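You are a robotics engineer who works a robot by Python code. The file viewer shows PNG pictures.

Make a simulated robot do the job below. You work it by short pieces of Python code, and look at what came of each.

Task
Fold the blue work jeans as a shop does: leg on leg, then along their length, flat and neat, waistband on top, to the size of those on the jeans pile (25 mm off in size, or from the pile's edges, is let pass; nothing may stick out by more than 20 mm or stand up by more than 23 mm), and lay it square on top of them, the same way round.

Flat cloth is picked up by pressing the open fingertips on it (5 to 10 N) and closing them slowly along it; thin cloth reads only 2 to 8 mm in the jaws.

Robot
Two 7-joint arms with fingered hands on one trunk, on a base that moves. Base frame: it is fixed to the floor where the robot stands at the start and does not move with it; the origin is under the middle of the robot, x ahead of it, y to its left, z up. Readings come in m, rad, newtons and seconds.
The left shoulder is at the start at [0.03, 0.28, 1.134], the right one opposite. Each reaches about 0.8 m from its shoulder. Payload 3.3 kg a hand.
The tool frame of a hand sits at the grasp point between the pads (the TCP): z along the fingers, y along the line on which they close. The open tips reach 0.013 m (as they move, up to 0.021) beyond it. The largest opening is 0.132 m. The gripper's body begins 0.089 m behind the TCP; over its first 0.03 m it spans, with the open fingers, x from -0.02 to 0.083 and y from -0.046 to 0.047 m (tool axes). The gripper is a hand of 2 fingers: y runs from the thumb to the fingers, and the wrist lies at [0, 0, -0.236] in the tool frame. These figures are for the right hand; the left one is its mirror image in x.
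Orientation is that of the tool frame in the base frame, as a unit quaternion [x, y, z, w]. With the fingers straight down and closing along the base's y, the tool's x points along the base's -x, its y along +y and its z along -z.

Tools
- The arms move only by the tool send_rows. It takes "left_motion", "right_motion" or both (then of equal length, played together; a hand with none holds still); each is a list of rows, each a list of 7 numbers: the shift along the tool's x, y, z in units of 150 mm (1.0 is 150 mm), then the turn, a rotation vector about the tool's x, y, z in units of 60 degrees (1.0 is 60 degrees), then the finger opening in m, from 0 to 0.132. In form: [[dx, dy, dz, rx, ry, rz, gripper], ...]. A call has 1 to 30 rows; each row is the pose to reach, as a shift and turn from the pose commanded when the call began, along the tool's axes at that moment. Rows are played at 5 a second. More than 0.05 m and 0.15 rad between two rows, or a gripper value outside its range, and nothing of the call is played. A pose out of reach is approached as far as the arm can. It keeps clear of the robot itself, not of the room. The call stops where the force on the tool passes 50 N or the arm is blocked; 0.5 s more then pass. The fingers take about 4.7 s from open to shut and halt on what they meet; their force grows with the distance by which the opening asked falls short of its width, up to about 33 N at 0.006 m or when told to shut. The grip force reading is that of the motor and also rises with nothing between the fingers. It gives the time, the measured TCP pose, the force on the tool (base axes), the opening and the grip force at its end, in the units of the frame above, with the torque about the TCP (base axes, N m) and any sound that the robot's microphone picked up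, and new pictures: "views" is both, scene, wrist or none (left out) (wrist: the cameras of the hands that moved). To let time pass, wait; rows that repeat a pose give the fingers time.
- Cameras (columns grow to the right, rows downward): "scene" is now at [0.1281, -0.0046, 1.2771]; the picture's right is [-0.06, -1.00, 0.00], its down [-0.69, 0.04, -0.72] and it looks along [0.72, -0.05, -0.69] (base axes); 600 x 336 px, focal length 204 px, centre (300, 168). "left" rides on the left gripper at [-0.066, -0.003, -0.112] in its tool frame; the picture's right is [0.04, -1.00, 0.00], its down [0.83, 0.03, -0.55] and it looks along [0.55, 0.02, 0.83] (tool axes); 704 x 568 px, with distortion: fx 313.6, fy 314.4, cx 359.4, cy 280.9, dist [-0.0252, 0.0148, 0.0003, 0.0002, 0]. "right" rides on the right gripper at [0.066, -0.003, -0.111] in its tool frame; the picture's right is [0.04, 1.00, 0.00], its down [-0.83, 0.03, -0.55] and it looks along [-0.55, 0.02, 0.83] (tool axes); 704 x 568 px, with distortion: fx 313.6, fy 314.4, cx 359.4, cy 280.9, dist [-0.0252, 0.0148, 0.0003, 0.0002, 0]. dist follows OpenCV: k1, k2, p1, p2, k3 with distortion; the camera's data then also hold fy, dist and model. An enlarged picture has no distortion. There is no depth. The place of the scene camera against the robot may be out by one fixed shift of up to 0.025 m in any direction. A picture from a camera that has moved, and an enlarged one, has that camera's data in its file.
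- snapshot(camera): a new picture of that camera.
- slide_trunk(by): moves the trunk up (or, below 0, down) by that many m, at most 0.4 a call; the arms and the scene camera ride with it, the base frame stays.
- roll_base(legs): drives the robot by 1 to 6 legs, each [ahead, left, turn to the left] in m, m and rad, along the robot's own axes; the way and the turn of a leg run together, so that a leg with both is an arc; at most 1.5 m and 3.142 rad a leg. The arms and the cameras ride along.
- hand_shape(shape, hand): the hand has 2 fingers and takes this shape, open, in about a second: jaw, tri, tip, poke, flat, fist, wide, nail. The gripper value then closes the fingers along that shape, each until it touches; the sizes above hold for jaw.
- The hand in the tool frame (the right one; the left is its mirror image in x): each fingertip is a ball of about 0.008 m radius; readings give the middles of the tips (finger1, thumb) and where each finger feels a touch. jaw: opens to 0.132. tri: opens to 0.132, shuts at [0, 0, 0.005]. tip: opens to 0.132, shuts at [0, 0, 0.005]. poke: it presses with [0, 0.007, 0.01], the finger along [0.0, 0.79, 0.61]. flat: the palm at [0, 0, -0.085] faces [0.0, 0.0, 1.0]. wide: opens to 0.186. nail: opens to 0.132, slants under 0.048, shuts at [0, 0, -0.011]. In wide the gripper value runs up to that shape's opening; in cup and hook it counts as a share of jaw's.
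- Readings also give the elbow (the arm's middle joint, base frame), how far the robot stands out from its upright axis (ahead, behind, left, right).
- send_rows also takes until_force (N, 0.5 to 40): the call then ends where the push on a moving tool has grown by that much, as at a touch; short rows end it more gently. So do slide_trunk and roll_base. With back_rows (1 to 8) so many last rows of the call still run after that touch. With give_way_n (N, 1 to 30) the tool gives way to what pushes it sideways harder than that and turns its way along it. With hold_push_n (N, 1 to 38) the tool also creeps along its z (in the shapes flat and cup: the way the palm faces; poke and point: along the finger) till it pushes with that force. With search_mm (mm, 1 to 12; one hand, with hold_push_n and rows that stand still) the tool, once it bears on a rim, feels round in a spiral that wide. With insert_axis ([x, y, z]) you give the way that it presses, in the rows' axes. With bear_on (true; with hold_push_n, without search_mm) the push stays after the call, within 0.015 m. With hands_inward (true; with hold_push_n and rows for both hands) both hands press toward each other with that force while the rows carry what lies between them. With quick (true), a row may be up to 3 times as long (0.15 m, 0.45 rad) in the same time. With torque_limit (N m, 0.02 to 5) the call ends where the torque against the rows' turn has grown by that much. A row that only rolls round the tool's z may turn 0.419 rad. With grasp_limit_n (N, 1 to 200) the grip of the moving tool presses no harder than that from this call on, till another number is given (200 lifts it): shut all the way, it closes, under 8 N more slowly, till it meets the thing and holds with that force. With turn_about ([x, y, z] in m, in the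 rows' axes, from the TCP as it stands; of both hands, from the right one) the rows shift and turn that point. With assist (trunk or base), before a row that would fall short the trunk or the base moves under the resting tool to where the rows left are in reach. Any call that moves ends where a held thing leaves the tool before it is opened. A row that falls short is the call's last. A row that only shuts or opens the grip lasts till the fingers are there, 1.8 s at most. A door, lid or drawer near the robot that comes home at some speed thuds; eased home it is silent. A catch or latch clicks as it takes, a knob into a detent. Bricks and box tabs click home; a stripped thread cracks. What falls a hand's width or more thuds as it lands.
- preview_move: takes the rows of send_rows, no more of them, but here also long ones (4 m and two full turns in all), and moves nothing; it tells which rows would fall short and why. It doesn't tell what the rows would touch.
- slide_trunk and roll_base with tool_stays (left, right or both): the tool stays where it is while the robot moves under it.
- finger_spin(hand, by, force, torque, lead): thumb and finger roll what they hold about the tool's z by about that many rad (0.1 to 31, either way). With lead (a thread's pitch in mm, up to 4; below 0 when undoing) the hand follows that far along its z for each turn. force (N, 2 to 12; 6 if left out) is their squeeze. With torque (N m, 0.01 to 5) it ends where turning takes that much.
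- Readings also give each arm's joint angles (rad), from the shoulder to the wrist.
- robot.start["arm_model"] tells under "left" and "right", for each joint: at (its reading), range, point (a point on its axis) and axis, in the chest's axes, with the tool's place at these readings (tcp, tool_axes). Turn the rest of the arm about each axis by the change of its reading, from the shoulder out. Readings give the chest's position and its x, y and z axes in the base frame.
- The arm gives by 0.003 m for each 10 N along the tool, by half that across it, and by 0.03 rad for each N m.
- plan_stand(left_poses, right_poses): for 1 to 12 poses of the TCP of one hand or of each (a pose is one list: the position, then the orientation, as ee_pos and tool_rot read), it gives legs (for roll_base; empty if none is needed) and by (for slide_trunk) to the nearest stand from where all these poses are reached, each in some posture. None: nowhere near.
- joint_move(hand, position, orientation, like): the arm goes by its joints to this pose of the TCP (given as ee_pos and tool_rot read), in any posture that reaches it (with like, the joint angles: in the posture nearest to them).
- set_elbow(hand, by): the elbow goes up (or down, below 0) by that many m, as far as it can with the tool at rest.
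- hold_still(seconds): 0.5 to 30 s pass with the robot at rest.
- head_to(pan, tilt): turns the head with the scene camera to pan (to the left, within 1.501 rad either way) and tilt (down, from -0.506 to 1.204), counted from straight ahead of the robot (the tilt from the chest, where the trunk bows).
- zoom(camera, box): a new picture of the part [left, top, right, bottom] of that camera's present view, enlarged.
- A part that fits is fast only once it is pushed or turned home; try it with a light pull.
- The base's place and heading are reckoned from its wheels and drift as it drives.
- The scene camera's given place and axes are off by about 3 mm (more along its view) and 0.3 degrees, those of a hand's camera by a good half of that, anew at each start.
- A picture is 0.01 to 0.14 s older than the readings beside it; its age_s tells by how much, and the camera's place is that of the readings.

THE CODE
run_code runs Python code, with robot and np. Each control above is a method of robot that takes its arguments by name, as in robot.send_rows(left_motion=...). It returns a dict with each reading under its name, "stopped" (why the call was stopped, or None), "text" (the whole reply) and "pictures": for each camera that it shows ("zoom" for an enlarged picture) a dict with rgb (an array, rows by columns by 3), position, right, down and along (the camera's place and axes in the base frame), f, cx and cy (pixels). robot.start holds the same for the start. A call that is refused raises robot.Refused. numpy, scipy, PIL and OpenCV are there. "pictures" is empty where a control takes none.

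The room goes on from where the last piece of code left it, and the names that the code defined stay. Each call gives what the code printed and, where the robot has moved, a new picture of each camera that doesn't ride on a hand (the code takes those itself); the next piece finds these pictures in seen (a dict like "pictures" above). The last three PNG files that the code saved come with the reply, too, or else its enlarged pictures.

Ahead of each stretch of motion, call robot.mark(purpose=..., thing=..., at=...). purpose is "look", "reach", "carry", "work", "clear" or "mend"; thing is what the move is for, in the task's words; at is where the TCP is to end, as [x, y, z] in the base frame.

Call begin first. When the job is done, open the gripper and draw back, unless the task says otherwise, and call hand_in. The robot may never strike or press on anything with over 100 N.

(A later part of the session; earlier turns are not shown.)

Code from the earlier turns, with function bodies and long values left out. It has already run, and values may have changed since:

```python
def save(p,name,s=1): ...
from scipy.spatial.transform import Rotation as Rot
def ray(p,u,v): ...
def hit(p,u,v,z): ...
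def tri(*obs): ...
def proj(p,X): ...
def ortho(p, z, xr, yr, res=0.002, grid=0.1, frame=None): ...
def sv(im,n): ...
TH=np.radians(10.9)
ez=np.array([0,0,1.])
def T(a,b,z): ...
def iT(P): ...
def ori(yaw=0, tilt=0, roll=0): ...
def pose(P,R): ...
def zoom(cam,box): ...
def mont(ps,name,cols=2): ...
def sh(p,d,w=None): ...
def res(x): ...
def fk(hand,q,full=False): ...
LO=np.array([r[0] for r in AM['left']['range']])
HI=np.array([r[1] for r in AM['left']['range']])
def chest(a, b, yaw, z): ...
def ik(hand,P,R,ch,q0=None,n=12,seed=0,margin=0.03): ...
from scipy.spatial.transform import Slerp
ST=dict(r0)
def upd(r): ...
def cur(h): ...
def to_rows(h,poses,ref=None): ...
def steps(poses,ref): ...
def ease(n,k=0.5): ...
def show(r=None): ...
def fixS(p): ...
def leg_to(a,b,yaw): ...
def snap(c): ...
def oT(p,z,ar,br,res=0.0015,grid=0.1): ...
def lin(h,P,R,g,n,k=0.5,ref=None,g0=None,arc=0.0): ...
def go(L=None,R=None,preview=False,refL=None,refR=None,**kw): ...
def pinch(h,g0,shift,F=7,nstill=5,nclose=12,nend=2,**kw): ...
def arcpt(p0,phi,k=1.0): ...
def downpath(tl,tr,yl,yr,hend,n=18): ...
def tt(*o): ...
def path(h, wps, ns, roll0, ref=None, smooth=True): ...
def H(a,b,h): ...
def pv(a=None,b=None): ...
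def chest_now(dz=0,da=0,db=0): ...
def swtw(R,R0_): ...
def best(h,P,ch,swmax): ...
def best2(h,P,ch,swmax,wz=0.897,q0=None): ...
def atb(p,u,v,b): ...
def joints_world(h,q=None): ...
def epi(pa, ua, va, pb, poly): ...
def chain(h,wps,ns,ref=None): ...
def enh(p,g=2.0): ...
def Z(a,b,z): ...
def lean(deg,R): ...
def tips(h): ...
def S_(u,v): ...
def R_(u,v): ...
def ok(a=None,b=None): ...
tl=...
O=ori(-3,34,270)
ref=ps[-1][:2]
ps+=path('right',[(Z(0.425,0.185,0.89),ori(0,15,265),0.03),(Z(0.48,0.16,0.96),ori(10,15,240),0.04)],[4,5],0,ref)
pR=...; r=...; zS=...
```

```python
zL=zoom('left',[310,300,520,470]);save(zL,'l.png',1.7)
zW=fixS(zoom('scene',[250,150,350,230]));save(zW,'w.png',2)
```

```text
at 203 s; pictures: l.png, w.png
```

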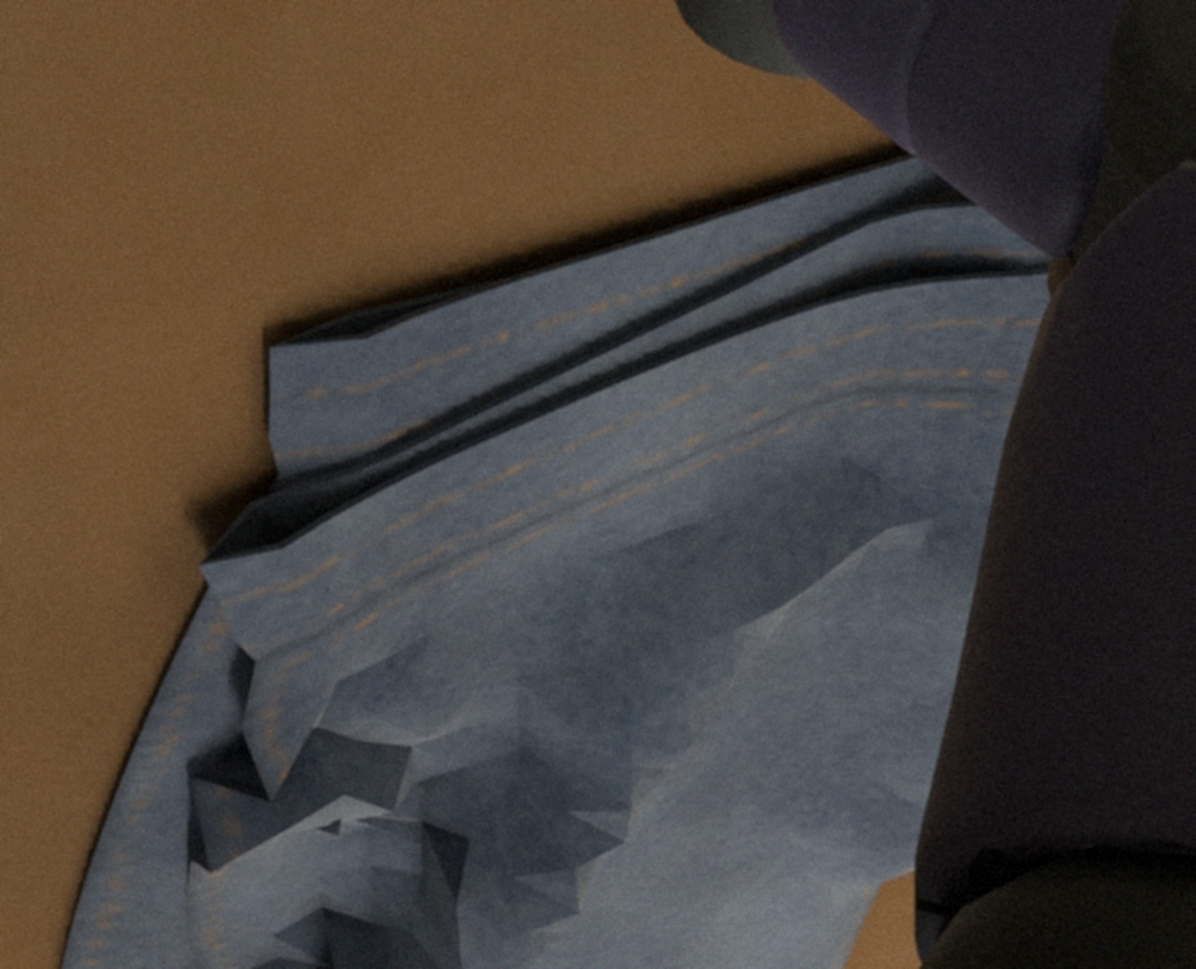

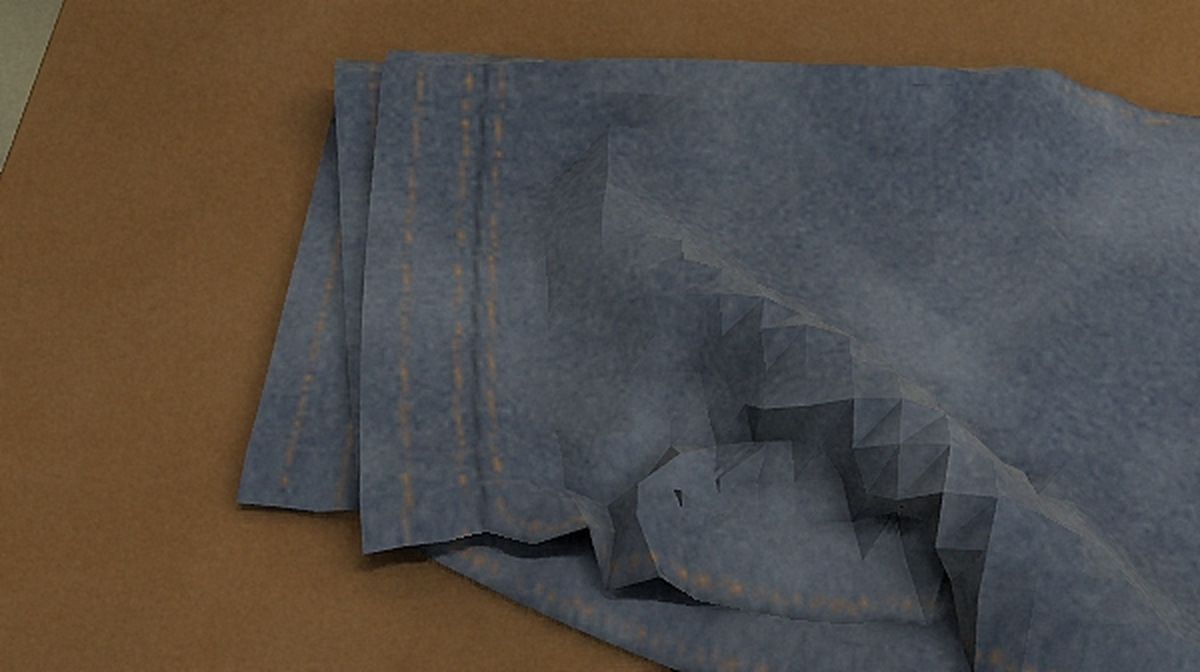

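```python
def S_(u,v):return (zW,u/2,v/2)
def L_(u,v):return (zL,u/1.7,v/1.7)
print('bottom corner');c0=tt(S_(238,501),L_(270,347))
print('top corner');c1=tt(S_(364,554),L_(201,568))
print('seam pts');tt(S_(487,532),L_(256,660));tt(S_(590,527),L_(276,798));tt(S_(610,588),L_(190,775));tt(S_(660,577),L_(214,873))
print('wr');tt(S_(675,448),L_(345,797));tt(S_(608,185),L_(895,528))
for u,v,z in [(335,60,0.815),(390,50,0.822),(335,115,0.808),(1050,70,0.815),(360,512,0.808),(430,555,0.807)]:
    print(u,v,iT(hit(*S_(u,v),z)).round(4))
pS=snap('scene')
zA=fixS(zoom('scene',[240,120,570,290]))
sv(oT(zA,0.815,(0.35,0.75),(-0.2,0.7),0.0008,0.05),'o.png')
```

```text
bottom corner
[0.4889 0.6117 0.808 ] [0.0001 0.0001]
top corner
[0.4688 0.5663 0.8156] [0.0007 0.0007]
seam pts
[0.4788 0.5285 0.8145] [0.0003 0.0003]
[0.477  0.4953 0.8252] [0.0008 0.0008]
[0.4631 0.4885 0.8102] [0.0003 0.0003]
[0.4619 0.4729 0.8237] [0.0008 0.0008]
wr
[0.5011 0.4704 0.8215] [0.0063 0.0063]
[0.6313 0.4983 0.8171] [0.0064 0.0064]
335 60 [0.6841 0.61   0.815 ]
390 50 [0.684  0.5872 0.822 ]
335 115 [0.6608 0.6071 0.808 ]
1050 70 [0.6939 0.3258 0.815 ]
360 512 [0.487  0.5712 0.808 ]
430 555 [0.4734 0.5467 0.807 ]
at 203 s; pictures: o.png
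```

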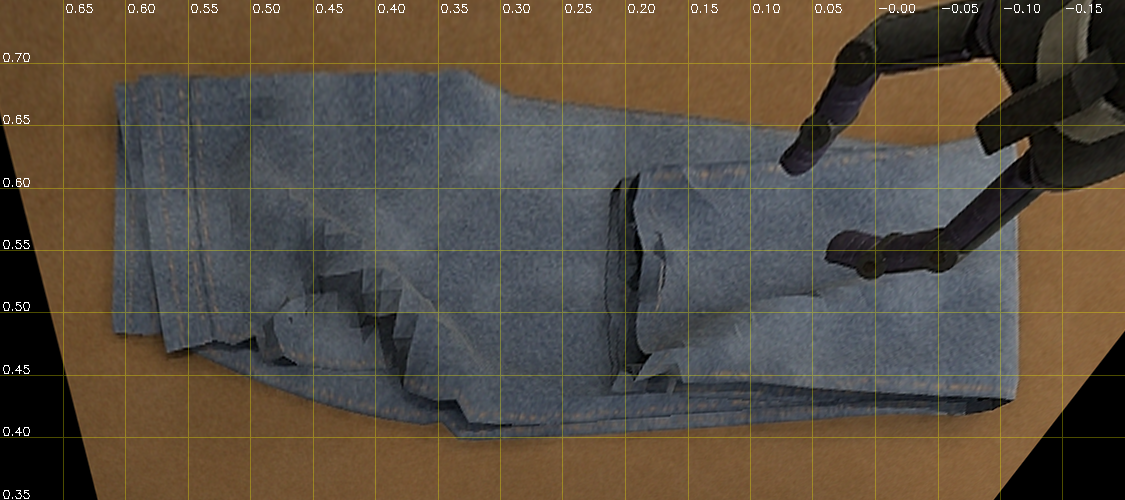

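```python
def scoop_pose(ball,yaw,tilt,roll,g):
    # TCP so that the lower (outer) fingertip ball sits at 'ball' (table frame)
    R=ori(yaw,tilt,roll);s=g/2+0.008
    c=[R.apply([0,s,0.005]),R.apply([0,-s,0.005])];c=c[0] if c[0][2]<c[1][2] else c[1]
    return (Z(*ball)-c,R,g)
robot.mark(purpose='reach',thing="the top waist corner of the jeans",at=list(map(float,Z(0.478,0.56,0.82))))
YW=-50
p0=scoop_pose((0.458,0.578,0.8105),YW,15,-90,0.034)
hv=(p0[0]+ez*0.022,p0[1],0.034)
ps=path('left',[(Z(0.465,0.65,0.885),ori(-35,18,-90),0.035),hv],[7,7],0)
if ok(ps):
    print(steps(ps,cur('left')))
    r=go(L=ps,views='wrist');pL=r['pictures']['left'];save(pL,'l.png',1.5);print(tips('left'))
```

```text
(np.float64(0.025055456039362232), 0.11068753561427254)
left T [0.4729 0.5604 0.8446] F [-0.2  0.   0. ] gap 0.0334 gf 0.1 q [1.81, 0.305, -1.96, 1.899, -0.998, -0.093, -0.874] elb [0.39  0.807 1.213]
right T [0.4801 0.1588 0.9596] F [-0.1  0.5  0.2] gap 0.038 gf 0.0 q [2.309, 0.836, -2.136, 2.133, -1.18, 0.148, -1.016] elb [ 0.28  -0.016  1.292]
t 206.3 base T [0.0804 0.4665] yaw 0.16 chest [0.0031, 0.4722, 1.1653] stopped None
[[0.4578 0.5784 0.8319]
 [0.4896 0.5404 0.8468]]
at 206 s; pictures: scene, l.png
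```

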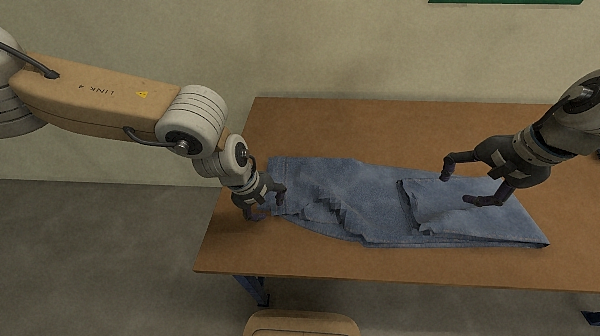

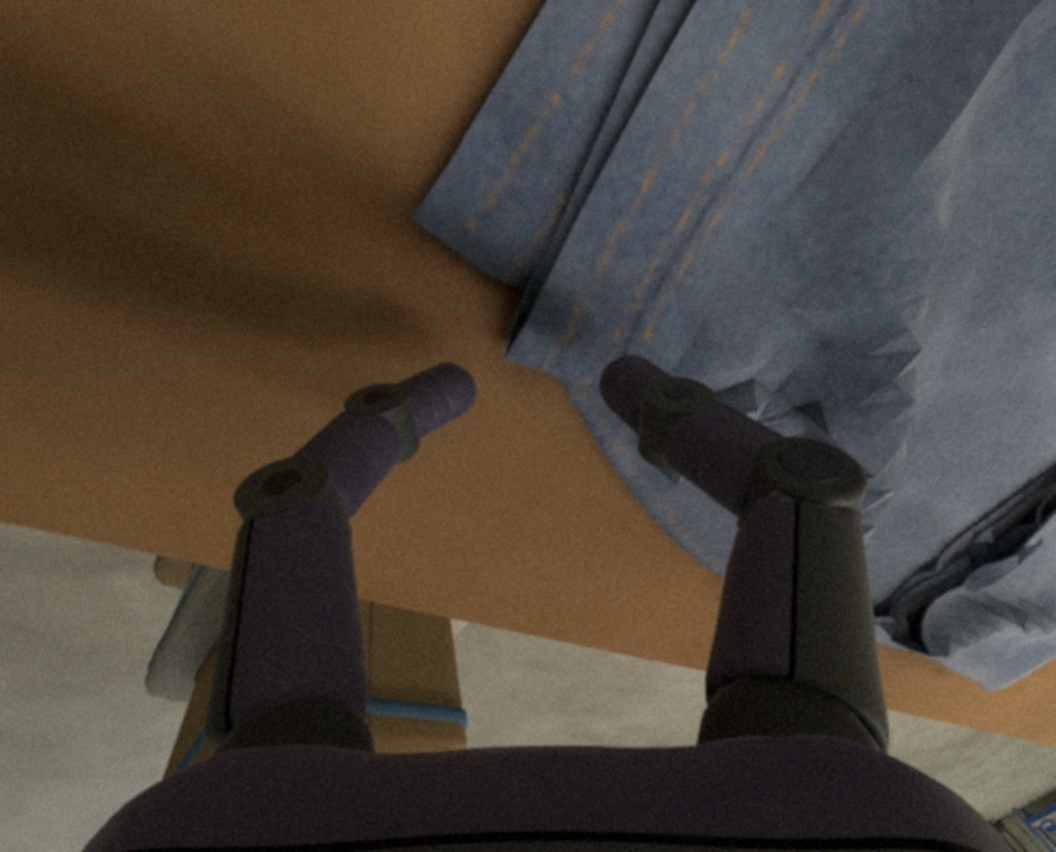

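```python
tt((pL,507/1.5,357/1.5),S_(364,554));tt((pL,414/1.5,219/1.5),S_(238,501))
ps=lin('left',p0[0],p0[1],0.034,3)
for s,g in [(0.2,0.032),(0.4,0.029),(0.6,0.025),(0.8,0.020),(0.95,0.014),(1,0.008)]:
    ps.append(scoop_pose((0.458+0.0145*s,0.578-0.017*s,0.8105+0.0005*s),YW,15+18*s,-90,g))
P,R,_=scoop_pose((0.4725,0.561,0.8115),YW,33,-90,0.002)
ps+=[(P,R,0)]*3
if ok(ps):
    r=go(L=ps,views='wrist');pL=r['pictures']['left'];save(pL,'l.png',1.5);print(tips('left'))
    zW2=fixS(zoom('scene',[230,150,370,240]));save(zW2,'w.png',2)
```

```text
[0.4696 0.5646 0.8158] [0.0023 0.0023]
[0.4886 0.6088 0.8107] [0.0025 0.0025]
left T [0.4756 0.5574 0.8202] F [-0.1 -0.1  0. ] gap 0.0094 gf 33.1 q [1.637, 0.539, -2.025, 2.082, -0.653, -0.492, -1.124] elb [0.371 0.873 1.162]
right T [0.48   0.1591 0.9596] F [0.1 0.6 0.2] gap 0.038 gf 0.0 q [2.307, 0.836, -2.138, 2.133, -1.18, 0.147, -1.018] elb [ 0.281 -0.015  1.292]
t 208.8 base T [0.0804 0.4665] yaw 0.16 chest [0.0028, 0.4725, 1.1658] stopped None
[[0.4739 0.5588 0.8176]
 [0.4809 0.5507 0.8237]]
at 209 s; pictures: scene, l.png, w.png
```

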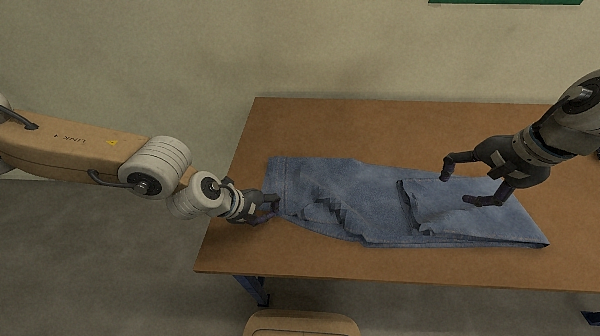

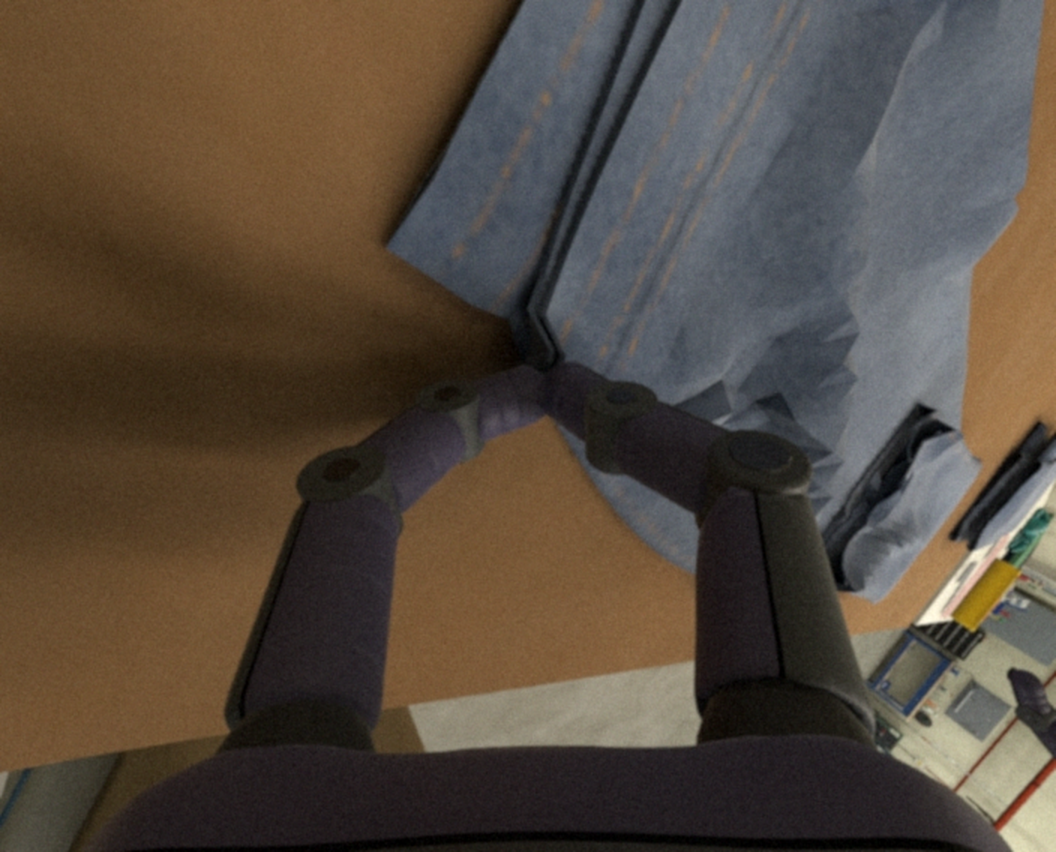

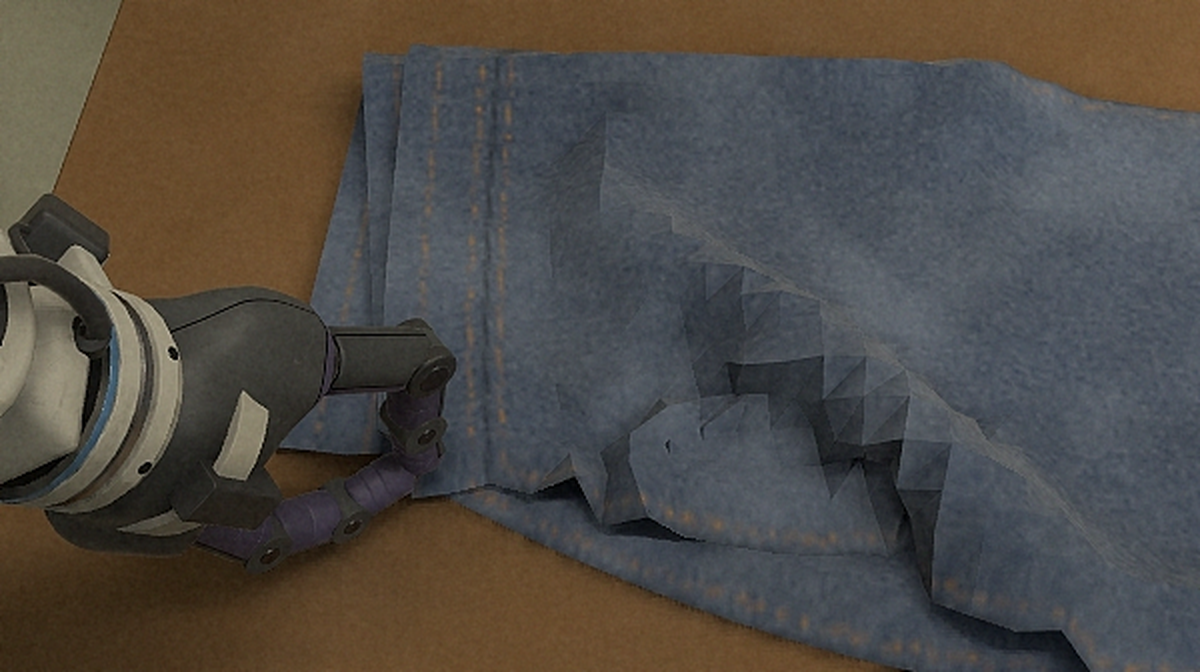

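```python
robot.mark(purpose='work',thing="the top waist corner of the jeans (smoothing the hip)",at=list(map(float,Z(0.476,0.606,0.83))))
ps=path('left',[(Z(0.475,0.575,0.838),ori(YW-4,35,-90),0),(Z(0.476,0.603,0.834),ori(YW-10,38,-90),0)],[4,5],0)
if ok(ps):
    r=go(L=ps,views='wrist');pL=r['pictures']['left'];save(pL,'l.png',1.5);print(tips('left'))
    zW2=fixS(zoom('scene',[230,150,400,250]));save(zW2,'w.png',2)
```

```text
left T [0.4761 0.6023 0.8338] F [ 1.2 -2.1 -0.7] gap 0.0092 gf 33.1 q [1.621, 0.834, -2.037, 2.096, -0.478, -0.265, -1.573] elb [0.322 0.943 1.157]
right T [0.48   0.1593 0.9597] F [-0.1  0.6  0.1] gap 0.038 gf 0.0 q [2.307, 0.836, -2.138, 2.133, -1.18, 0.147, -1.018] elb [ 0.281 -0.016  1.292]
t 211.0 base T [0.0804 0.4665] yaw 0.16 chest [0.0027, 0.4728, 1.1658] stopped None
[[0.4748 0.6038 0.831 ]
 [0.4799 0.5951 0.8381]]
at 211 s; pictures: scene, l.png, w.png
```

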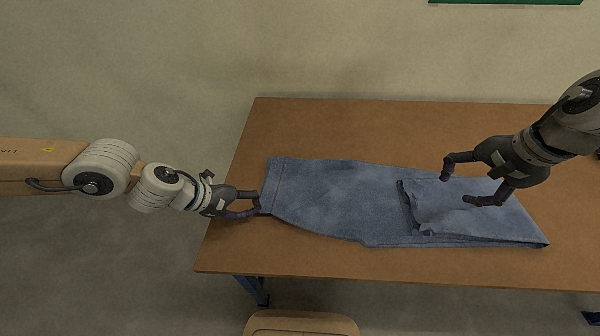

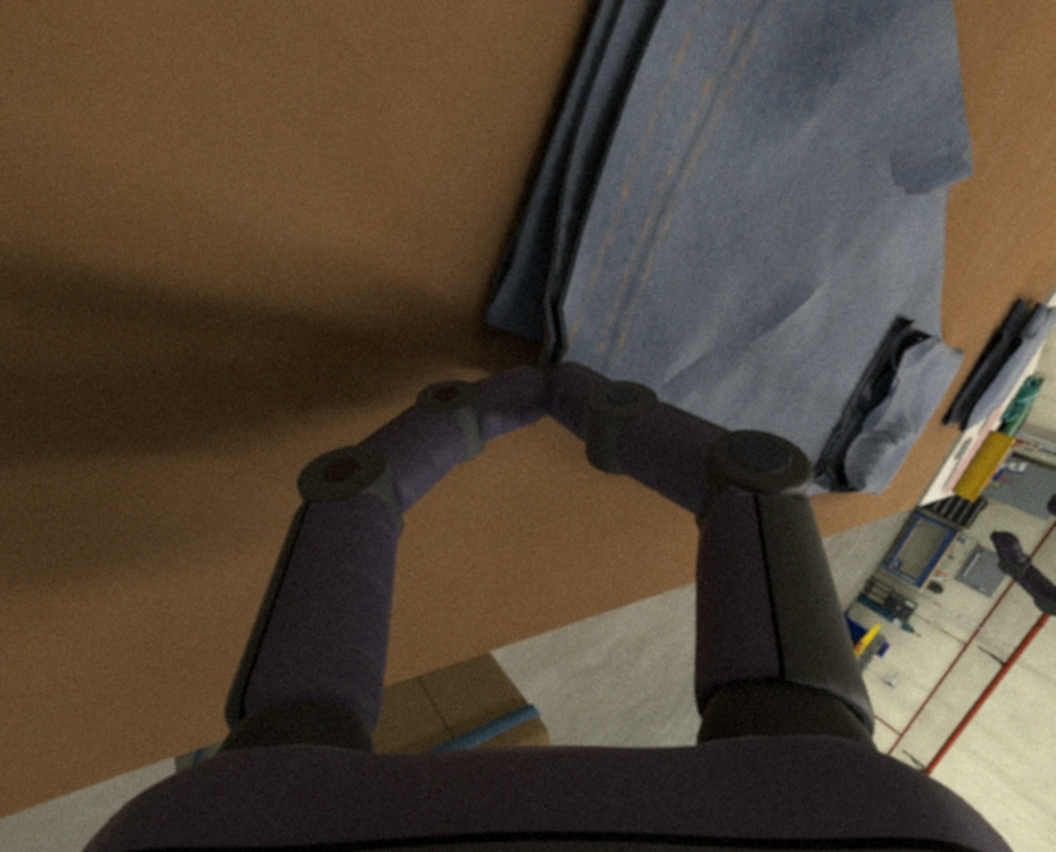

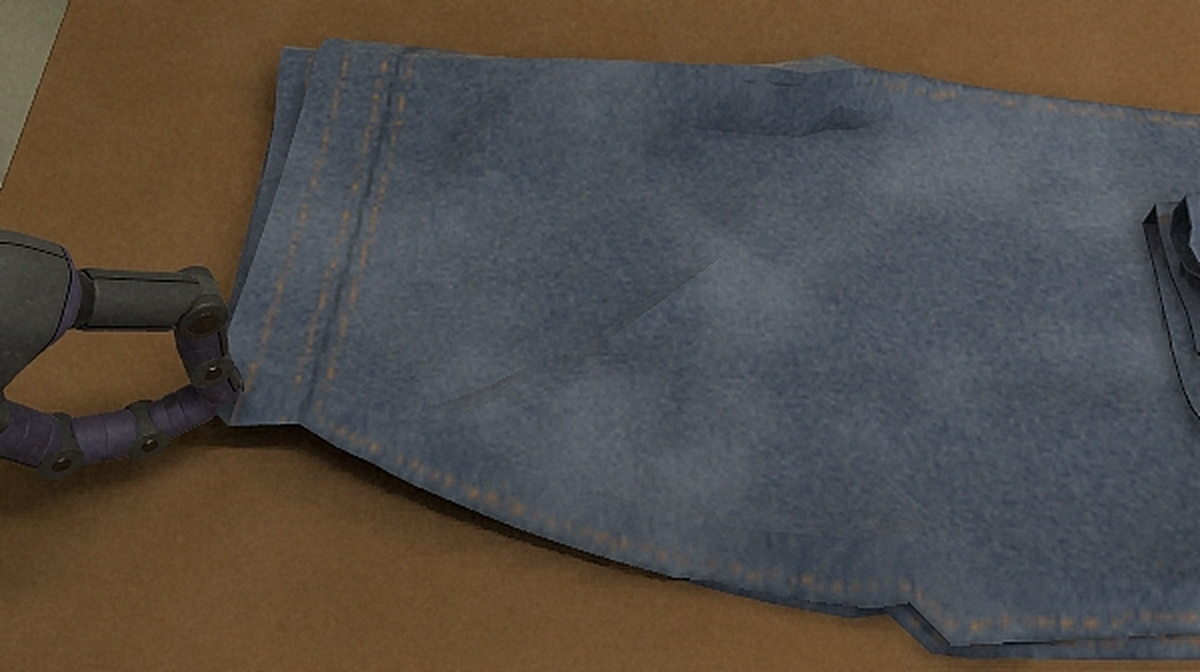

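```python
import time
QN={'left':np.array([1.8,0.8,-2.0,1.9,-0.9,0.0,-0.9]),'right':np.array([1.9,0.8,-2.1,1.8,-1.0,0.1,-1.0])}
def feas(h,P,R,ch,n=3):
    o=ik(h,P,R,ch,QN[h],n=n,margin=0.06);return o[0][0]<2e-3,o[0][1]
def OF(h,phi,tilt,roll): return lean(phi,ori(0,tilt,roll))
t0=time.time()
dbs=np.arange(-0.35,0.5,0.05)
print('      ',' '.join('%3d'%round(100*d) for d in dbs))
for (a0,yaw) in [(0.085,0),(0.11,20),(0.15,35),(0.2,0)]:
  print('base a',a0,'yaw',yaw)
  ch=chest(a0,0,yaw,1.166)
  for (z,phi) in [(0.815,-15),(1.06,5),(0.85,45)]:
    for h,a,tilt,roll in [('left',0.5,15,180),('right',0.668,30,180)]:
        print(h[0],z,phi,' '.join('  +' if feas(h,Z(a,d,z),OF(h,phi,tilt,roll),ch,2)[0] else '  .' for d in dbs))
print(time.time()-t0)
```

```text
-35 -30 -25 -20 -15 -10  -5   0   5  10  15  20  25  30  35  40  45
base a 0.085 yaw 0
l 0.815 -15   .   .   .   .   .   +   +   +   +   +   .   .   .   .   +   +   +
r 0.815 -15   .   .   .   +   +   +   +   .   .   .   .   .   .   .   .   .   .
l 1.06 5   .   .   .   .   .   .   .   +   +   +   +   +   +   +   +   +   +
r 1.06 5   .   .   .   .   .   .   +   +   .   .   .   .   .   .   .   .   .
l 0.85 45   .   .   .   .   .   .   .   .   .   .   .   .   +   +   +   .   .
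r 0.85 45   +   +   .   .   .   .   .   +   +   +   +   .   .   .   .   .   .
base a 0.11 yaw 20
l 0.815 -15   .   .   .   .   .   .   .   +   .   +   +   +   +   +   +   +   .
r 0.815 -15   .   .   +   +   .   .   +   +   +   +   .   .   .   .   .   .   .
l 1.06 5   .   .   .   .   .   .   .   .   .   .   +   +   +   +   +   +   +
r 1.06 5   .   +   +   +   +   +   +   +   +   +   +   .   .   .   .   .   .
l 0.85 45   .   .   .   .   .   .   .   .   .   .   .   .   .   .   .   +   +
r 0.85 45   .   +   +   +   +   +   +   .   .   +   .   .   +   +   .   .   .
base a 0.15 yaw 35
l 0.815 -15   .   .   .   .   .   .   .   .   .   +   +   +   .   +   +   .   +
r 0.815 -15   +   +   +   +   +   .   +   +   .   .   +   .   .   .   .   .   .
l 1.06 5   .   .   .   .   .   .   .   .   .   .   .   +   +   +   +   +   +
r 1.06 5   +   .   .   .   .   +   +   +   +   +   +   +   +   .   .   .   .
l 0.85 45   .   .   .   .   .   .   .   .   .   .   .   .   .   .   +   .   +
r 0.85 45   +   +   +   +   +   +   +   .   +   +   .   .   +   +   +   +   .
base a 0.2 yaw 0
l 0.815 -15   .   .   .   .   .   +   +   +   +   +   +   +   +   +   .   .   .
r 0.815 -15   .   +   +   .   +   .   +   .   .   .   .   .   .   .   .   .   .
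l 1.06 5   .   .   .   .   .   .   .   +   +   +   +   +   +   .   +   +   +
r 1.06 5   +   +   +   +   +   +   +   .   +   .   .   .   .   .   .   .   .
l 0.85 45   .   .   .   .   .   .   .   .   .   .   .   .   .   +   +   .   .
r 0.85 45   .   +   .   .   .   .   .   .   +   .   +   +   .   .   .   .   .
17.924177646636963
at 211 s; pictures: none, as the robot has not moved
```

```python
SEED={'left':[np.array([1.8,0.8,-2.0,1.9,-0.9,0.0,1.2]),np.array([2.0,0.0,-1.9,1.6,-1.2,0.3,1.2]),np.array([1.4,0.3,-1.2,1.6,-1.0,0.8,0.8]),np.array([1.0,0.9,-1.0,1.6,0.0,0.8,0.0])],
      'right':[np.array([1.9,0.8,-2.1,1.8,-1.0,0.1,-1.8]),np.array([1.9,0.1,-2.0,1.2,-1.0,0.3,-1.8]),np.array([1.4,0.3,-1.2,1.2,-0.8,0.8,-2.2]),np.array([1.0,0.9,-1.0,1.6,0.0,0.8,-2.6])]}
def feas(h,P,R,ch,seeds=None):
    best=None
    for q0 in (seeds or SEED[h]):
        e,q=ik(h,P,R,ch,q0,n=1,margin=0.06)[0]
        if e<2e-3:return True,q
        if best is None or e<best[0]:best=(e,q)
    return False,best[1]
t0=time.time()
dbs=np.arange(-0.25,0.5,0.05)
print('            ',' '.join('%3d'%round(100*d) for d in dbs))
for (a0,yaw) in [(0.085,0),(0.11,20),(0.16,20),(0.15,35),(0.2,0)]:
  print('base a',a0,'yaw',yaw)
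  ch=chest(a0,0,yaw,1.166)
  for (z,phi) in [(0.815,-15),(1.06,0),(0.85,25)]:
    for h,a,tilt,roll in [('left',0.5,15,180),('right',0.668,30,180)]:
        print('%s %.3f %3d '%(h[0],z,phi),' '.join('  +' if feas(h,Z(a,d,z),OF(h,phi,tilt,roll),ch)[0] else '  .' for d in dbs))
print(time.time()-t0)
```

```text
-25 -20 -15 -10  -5   0   5  10  15  20  25  30  35  40  45
base a 0.085 yaw 0
l 0.815 -15    .   .   .   +   +   +   +   +   +   +   +   +   +   +   +
r 0.815 -15    +   +   +   +   +   .   .   .   .   .   .   .   .   .   .
l 1.060   0    .   .   .   .   .   .   +   +   +   +   +   +   +   +   +
r 1.060   0    +   +   +   +   +   .   .   .   .   .   .   .   .   .   .
l 0.850  25    .   .   .   .   .   .   .   .   +   +   +   +   +   +   +
r 0.850  25    +   +   +   +   +   +   +   .   .   .   .   .   .   .   .
base a 0.11 yaw 20
l 0.815 -15    .   .   .   .   .   +   +   +   +   +   +   +   +   +   +
r 0.815 -15    +   +   +   +   +   +   +   +   .   .   .   .   .   .   .
l 1.060   0    .   .   .   .   .   .   .   +   +   +   +   +   +   +   +
r 1.060   0    +   +   +   +   +   +   +   +   .   .   .   .   .   .   .
l 0.850  25    .   .   .   .   .   .   .   .   .   .   +   +   +   +   +
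r 0.850  25    +   +   +   +   +   +   +   +   +   +   +   .   .   .   .
base a 0.16 yaw 20
l 0.815 -15    .   .   .   .   .   +   +   +   +   +   +   +   +   +   +
r 0.815 -15    +   +   +   +   +   +   +   .   .   .   .   .   .   .   .
l 1.060   0    .   .   .   .   .   .   +   +   +   +   +   +   +   +   +
r 1.060   0    +   +   +   +   +   +   +   +   .   .   .   .   .   .   .
l 0.850  25    .   .   .   .   .   .   .   .   .   .   +   +   +   +   +
r 0.850  25    +   +   +   +   +   +   +   +   +   +   +   .   .   .   .
base a 0.15 yaw 35
l 0.815 -15    .   .   .   .   .   .   .   +   +   +   +   +   +   +   +
r 0.815 -15    +   +   +   +   +   +   +   +   +   +   .   .   .   .   .
l 1.060   0    .   .   .   .   .   .   .   .   +   +   +   +   +   +   +
r 1.060   0    .   .   +   +   +   +   +   +   +   +   .   .   .   .   .
l 0.850  25    .   .   .   .   .   .   .   .   .   .   .   +   +   +   +
r 0.850  25    +   +   +   +   +   +   +   +   +   +   +   +   +   .   .
base a 0.2 yaw 0
l 0.815 -15    .   .   .   +   +   +   +   +   +   +   +   +   +   +   +
r 0.815 -15    +   +   +   +   +   +   .   .   .   .   .   .   .   .   .
l 1.060   0    .   .   .   .   +   +   +   +   +   +   +   .   +   +   +
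r 1.060   0    +   +   +   +   +   +   .   .   .   .   .   .   .   .   .
l 0.850  25    .   .   .   .   .   .   .   .   +   +   +   +   .   .   .
r 0.850  25    +   +   +   +   +   +   +   +   +   .   .   .   .   .   .
23.300390005111694
at 211 s; pictures: none, as the robot has not moved
```

```python
def marg(q): return np.minimum(q-LO,HI-q)
def feas2(h,P,R,ch,seeds=None):
    for m in (0.3,0.2,0.12,0.05):
        for q0 in (seeds or SEED[h]):
            e,q=ik(h,P,R,ch,q0,n=1,margin=m)[0]
            if e<1e-3:return m
    return 0
t0=time.time()
for (a0,b0,yaw) in [(0.11,0.50,25),(0.11,0.54,25),(0.10,0.56,20),(0.13,0.47,30),(0.09,0.62,10)]:
  ch=chest(a0,b0,yaw,1.166);out=[]
  for tl in (35,45):
    out.append([feas2('right',Z(0.668,b,z),OF('right',phi,tl,180),ch) for b,z,phi in [(0.59,0.82,-8),(0.575,0.82,-20),(0.50,0.99,0)]])
  for tl in (0,15):
    out.append([feas2('left',Z(0.5,b,z),OF('left',phi,tl,180),ch) for b,z,phi in [(0.59,0.82,-8),(0.575,0.82,-20),(0.50,0.99,-20),(0.50,0.99,-35)]])
  print(a0,b0,yaw,out)
print(time.time()-t0)
```

```text
0.11 0.5 25 [[0.2, 0.05, 0.3], [0.3, 0.12, 0.2], [0, 0, 0, 0.12], [0.12, 0.2, 0.05, 0.2]]
0.11 0.54 25 [[0.2, 0.12, 0.2], [0.2, 0.12, 0.2], [0, 0, 0, 0], [0, 0.12, 0, 0.12]]
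0.1 0.56 20 [[0.3, 0.12, 0.3], [0.3, 0.2, 0.2], [0, 0, 0, 0], [0, 0.12, 0, 0.12]]
0.13 0.47 30 [[0.2, 0.05, 0.2], [0.12, 0, 0.2], [0, 0.05, 0, 0.12], [0.12, 0.3, 0.05, 0.3]]
0.09 0.62 10 [[0.3, 0.12, 0.3], [0.3, 0.2, 0.3], [0, 0, 0, 0.05], [0, 0.12, 0, 0.12]]
12.97456431388855
at 211 s; pictures: none, as the robot has not moved
```

```python
t0=time.time()
for (a0,b0,yaw) in [(0.11,0.50,25),(0.10,0.53,20),(0.09,0.60,10)]:
  ch=chest(a0,b0,yaw,1.166);out=[]
  for tl in (38,):
    out.append([feas2('right',Z(0.668,b,z),OF('right',phi,tl,180),ch) for b,z,phi in [(0.59,0.82,-8),(0.575,0.82,-20),(0.50,0.99,0)]])
  for tl in (25,35):
    out.append([feas2('left',Z(0.5,b,z),OF('left',phi,tl,180),ch) for b,z,phi in [(0.59,0.82,-8),(0.575,0.82,-20),(0.50,0.99,-20),(0.50,0.99,-35)]])
  print(a0,b0,yaw,out)
ch=chest(0.11,0.5,25,1.166)
for tl in (15,28):
  for b,z,phi in [(0.59,0.82,-8),(0.50,0.99,-25)]:
    print(tl,b,np.round(feas('left',Z(0.5,b,z),OF('left',phi,tl,180),ch)[1],2))
print(np.round(feas('right',Z(0.668,0.575,0.82),OF('right',-20,38,180),ch)[1],2))
print(time.time()-t0)
```

```text
0.11 0.5 25 [[0.2, 0.05, 0.3], [0.2, 0.3, 0.05, 0.3], [0.2, 0.3, 0.12, 0.3]]
0.1 0.53 20 [[0.3, 0.05, 0.3], [0.2, 0.3, 0.05, 0.3], [0.2, 0.3, 0.05, 0.2]]
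0.09 0.6 10 [[0.3, 0.3, 0.3], [0.12, 0.2, 0, 0.2], [0.2, 0.3, 0, 0.12]]
15 0.59 [ 1.73 -0.31 -1.98  1.31 -0.94  0.02  1.25]
15 0.5 [ 1.99 -0.26 -1.65  1.34 -0.96  0.26  1.4 ]
28 0.59 [ 1.25 -0.15 -1.42  1.47 -1.33 -0.76  1.  ]
28 0.5 [ 1.89 -0.21 -1.54  1.6  -1.06 -0.17  1.52]
[ 1.59 -0.34 -2.27  0.82 -1.39 -0.21 -1.58]
4.291784048080444
at 211 s; pictures: none, as the robot has not moved
```

```python
def base_now():
    x,y,hd=ST['robot x, y, heading'];a,b,_=iT(np.array([x,y,0]));return (a,b,np.degrees(hd-TH))
def rel(poses,B,B_now=None,dz=0):
    # poses meant for stand B, expressed for the present stand
    N=B_now or base_now();Rz=Rot.from_euler('z',np.radians(N[2]-B[2]));o=T(B[0],B[1],0);n=T(N[0],N[1],0)
    return [(n+Rz.apply(p[0]-o)-ez*dz,Rz*p[1],p[2]) for p in poses]
def pvs(L,R): 
    t=pv(L,R);return t.strip()
TL,TR=28,40
for B in [(0.10,0.53,20),(0.11,0.50,25),(0.09,0.60,10)]:
    L=[(Z(0.5,0.60,0.88),OF('left',-8,TL,180),0.05),(Z(0.5,0.59,0.82),OF('left',-8,TL,180),0.05),(Z(0.5,0.578,0.82),OF('left',-20,TL,180),0),(Z(0.5,0.54,0.90),OF('left',-25,TL,180),0),(Z(0.5,0.50,0.99),OF('left',-30,TL,180),0)]
    R=[(Z(0.668,0.60,0.88),OF('right',-8,TR,180),0.05),(Z(0.668,0.59,0.82),OF('right',-8,TR,180),0.05),(Z(0.668,0.578,0.82),OF('right',-18,TR,180),0),(Z(0.668,0.54,0.90),OF('right',-10,TR,180),0),(Z(0.668,0.50,0.99),OF('right',0,TR,180),0)]
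    print(B);print(' both',pvs(rel(L,B),rel(R,B)))
    print(' L',pvs(rel(L,B),None))
```

```text
(0.1, 0.53, 20)
 both every row is in reach
 L every row is in reach
(0.11, 0.5, 25)
 both every row is in reach
 L every row is in reach
(0.09, 0.6, 10)
 both every row is in reach
 L every row is in reach
at 211 s; pictures: scene
```

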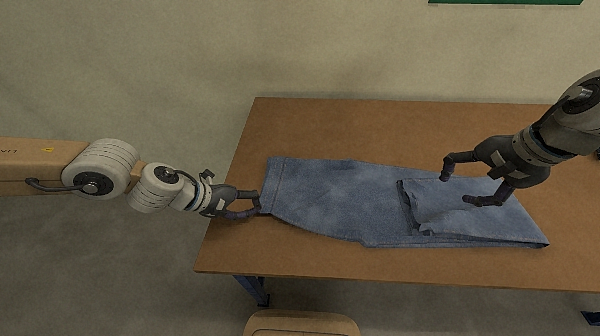

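```python
for B in [(0.17,-0.28,20),(0.17,-0.33,20),(0.16,-0.36,30),(0.2,-0.25,10)]:
    print(B)
    L=[(Z(0.5,-0.02,0.99),OF('left',-30,TL,180),0),(Z(0.5,-0.06,0.93),OF('left',0,TL,180),0),(Z(0.5,-0.09,0.855),OF('left',20,TL,180),0),(Z(0.5,-0.09,0.825),OF('left',30,TL,180),0)]
    R=[(Z(0.668,-0.02,0.99),OF('right',25,TR,180),0),(Z(0.668,-0.06,0.93),OF('right',30,TR,180),0),(Z(0.668,-0.09,0.855),OF('right',35,TR,180),0),(Z(0.63,-0.09,0.825),OF('right',30,25,180),0)]
    print(' both',pvs(rel(L,B),rel(R,B)))
    ch=chest(*B,1.166)
    print('  L',[feas2('left',p[0],p[1],ch) for p in L],'R',[feas2('right',p[0],p[1],ch) for p in R])
```

```text
(0.17, -0.28, 20)
 both left hand would fall short: row 3, 4 (row 3: the arm would meet the robot's body; short by 0.009 m and 0.035 rad; the last pose is in reach with the trunk moved by 0.05 m; with assist the robot looks for a place from which the rows are in reach)
right hand would fall short: row 1, 2 (row 1: the arm would meet the robot's body; short by 0.069 m and 0.105 rad; another posture of the arm reaches the last pose; with assist the robot looks for a place from which the rows are in reach)
  L [0.3, 0.2, 0.05, 0] R [0.05, 0.2, 0.3, 0.3]
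(0.17, -0.33, 20)
 both left hand would fall short: row 4 (row 4: the arm would meet the robot's body; short by 0.015 m and 0.087 rad; the last pose is in reach with the trunk moved by 0.05 m; with assist the robot looks for a place from which the rows are in reach)
right hand would fall short: row 1, 2 (row 1: the arm would meet the robot's body; short by 0.118 m and 0.175 rad; another posture of the arm reaches the last pose; with assist the robot looks for a place from which the rows are in reach)
  L [0.3, 0.2, 0.12, 0] R [0, 0.12, 0.3, 0.3]
(0.16, -0.36, 30)
 both right hand would fall short: row 1, 2 (row 1: the arm would meet the robot's body; short by 0.073 m and 0.105 rad; another posture of the arm reaches the last pose; with assist the robot looks for a place from which the rows are in reach)
  L [0.3, 0.3, 0.2, 0.12] R [0.05, 0.2, 0.3, 0.3]
(0.2, -0.25, 10)
 both left hand would fall short: row 1, 2, 3, 4 (row 1: joint 3, 4 at its end (1 is at the shoulder); short by 0.028 m and 0.401 rad; the last pose is in reach with the trunk moved by 0.1 m; with assist the robot looks for a place from which the rows are in reach)
right hand would fall short: row 1, 2 (row 1: the arm would meet the robot's body; short by 0.091 m and 0.157 rad; another posture of the arm reaches the last pose; with assist the robot looks for a place from which the rows are in reach)
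  L [0, 0, 0, 0] R [0, 0.12, 0.3, 0.3]
at 211 s; pictures: scene
```

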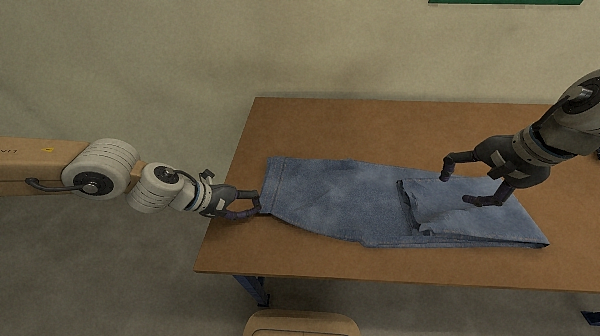

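```python
B0=(0.11,0.50,25)
L=[(Z(0.5,0.59,0.82),OF('left',-8,TL,180),0.05),(Z(0.5,0.578,0.82),OF('left',-20,TL,180),0),(Z(0.5,0.545,0.90),OF('left',-20,TL,180),0),(Z(0.5,0.505,0.99),OF('left',-20,TL,180),0)]
R=[(Z(0.668,0.59,0.82),OF('right',-8,TR,180),0.05),(Z(0.668,0.578,0.82),OF('right',-18,TR,180),0),(Z(0.668,0.545,0.90),OF('right',10,TR-3,180),0),(Z(0.668,0.505,0.99),OF('right',42,TR-6,180),0)]
print(' lift',pvs(rel(L,B0),rel(R,B0)))
for B in [(0.16,-0.335,32),(0.15,-0.35,35),(0.15,-0.32,30)]:
    print(B)
    L=[(Z(0.5,-0.02,0.99),OF('left',-20,TL,180),0),(Z(0.5,-0.06,0.93),OF('left',0,TL,180),0),(Z(0.5,-0.09,0.855),OF('left',15,TL+3,180),0),(Z(0.5,-0.10,0.825),OF('left',22,TL+5,180),0)]
    R=[(Z(0.668,-0.02,0.99),OF('right',42,TR-6,180),0),(Z(0.668,-0.06,0.93),OF('right',42,TR-8,180),0),(Z(0.668,-0.09,0.855),OF('right',42,TR-10,180),0),(Z(0.63,-0.09,0.825),OF('right',30,20,180),0)]
    print(' both',pvs(rel(L,B),rel(R,B)))
```

```text
lift every row is in reach
(0.16, -0.335, 32)
 both every row is in reach
(0.15, -0.35, 35)
 both every row is in reach
(0.15, -0.32, 30)
 both every row is in reach
at 211 s; pictures: scene
```

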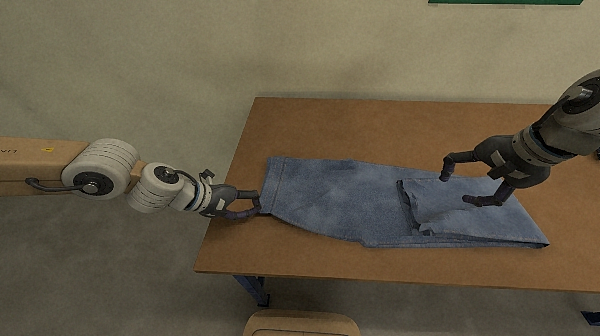

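```python
O=ori(YW-10,38,-90)
ps=lin('left',Z(0.486,0.6045,0.8215),O,0,3)
ps+=[(Z(0.486,0.6045,0.8225),O,0.014),(Z(0.4845,0.6075,0.824),O,0.02),(Z(0.481,0.614,0.827),O,0.022)]
ps+=lin('left',Z(0.485,0.635,0.885),ori(YW+25,28,-110),0.04,6,ref=ps[-1][:2],g0=0.022)
robot.mark(purpose='clear',thing="the top waist corner of the jeans",at=list(map(float,Z(0.485,0.635,0.885))))
if ok(ps):
    print(steps(ps,cur('left')))
    r=go(L=ps,views='wrist');pL=r['pictures']['left'];save(pL,'l.png',1.5);print(tips('left'))
    zW2=fixS(zoom('scene',[230,150,400,250]));save(zW2,'w.png',2)
```

```text
(np.float64(0.012877966217104677), 0.1955639251249091)
Traceback (most recent call last):
  File "code106", line 8, in <module>
    r=go(L=ps,views='wrist');pL=r['pictures']['left'];save(pL,'l.png',1.5);print(tips('left'))
  File "code16", line 12, in go
    r=upd(robot.send_rows(**a,**kw));show();return r
          ~~~~~~~~~~~~~~~^^^^^^^^^^
Refused: row 8 steps farther than a row can; nothing moved
at 211 s; pictures: scene
```

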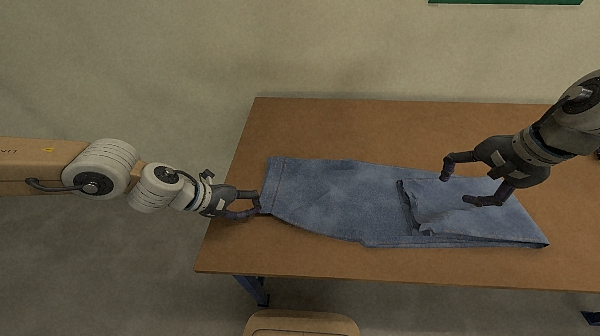

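```python
O=ori(YW-10,38,-90)
ps=lin('left',Z(0.486,0.6045,0.8215),O,0,3)
ps+=[(Z(0.486,0.6045,0.8225),O,0.014),(Z(0.4845,0.6075,0.824),O,0.02),(Z(0.481,0.614,0.827),O,0.022)]
ref=ps[-1][:2];OLh=OF('left',-8,TL,180)
sl=Slerp([0,1],Rot.concatenate([O,OLh]));n=22
pp=path('left',[(Z(0.478,0.63,0.865),O,0.03),(Z(0.5,0.60,0.875),O,0.054)],[7,15],0,ref)
ps+=[(p[0],sl(min(1,s)),p[2]) for p,s in zip(pp,ease(n,0.3))]
print(steps(ps,cur('left')),np.degrees((O.inv()*OLh).magnitude()),np.round(iT(OLh.apply([-1,0,0]))-iT(np.zeros(3)),2),np.round(iT(sl(0.5).apply([-1,0,0]))-iT(np.zeros(3)),2))
robot.mark(purpose='clear',thing="the top waist corner of the jeans",at=list(map(float,Z(0.5,0.60,0.875))))
if ok(ps):
    r=go(L=ps,views='wrist');pL=r['pictures']['left'];save(pL,'l.png',1.5);print(tips('left'))
    zW2=fixS(zoom('scene',[230,150,400,250]));save(zW2,'w.png',2)
```

```text
(np.float64(0.007968688725254558), 0.13555554804681377) 146.08673476302516 [-0.88 -0.07 -0.46] [-0.14  0.85 -0.51]
left T [0.5    0.6005 0.8755] F [-0.1 -0.4 -0.1] gap 0.0529 gf 0.2 q [1.843, 0.354, -1.937, 2.135, -1.176, -0.464, 1.772] elb [0.384 0.821 1.223]
right T [0.4801 0.1588 0.9594] F [-0.2  0.5  0.1] gap 0.038 gf 0.1 q [2.307, 0.836, -2.138, 2.133, -1.18, 0.148, -1.018] elb [ 0.281 -0.015  1.292]
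t 217.3 base T [0.0804 0.4665] yaw 0.16 chest [0.003, 0.4721, 1.1656] stopped None
[[0.5025 0.5662 0.8755]
 [0.5013 0.6339 0.8658]]
at 217 s; pictures: scene, l.png, w.png
```

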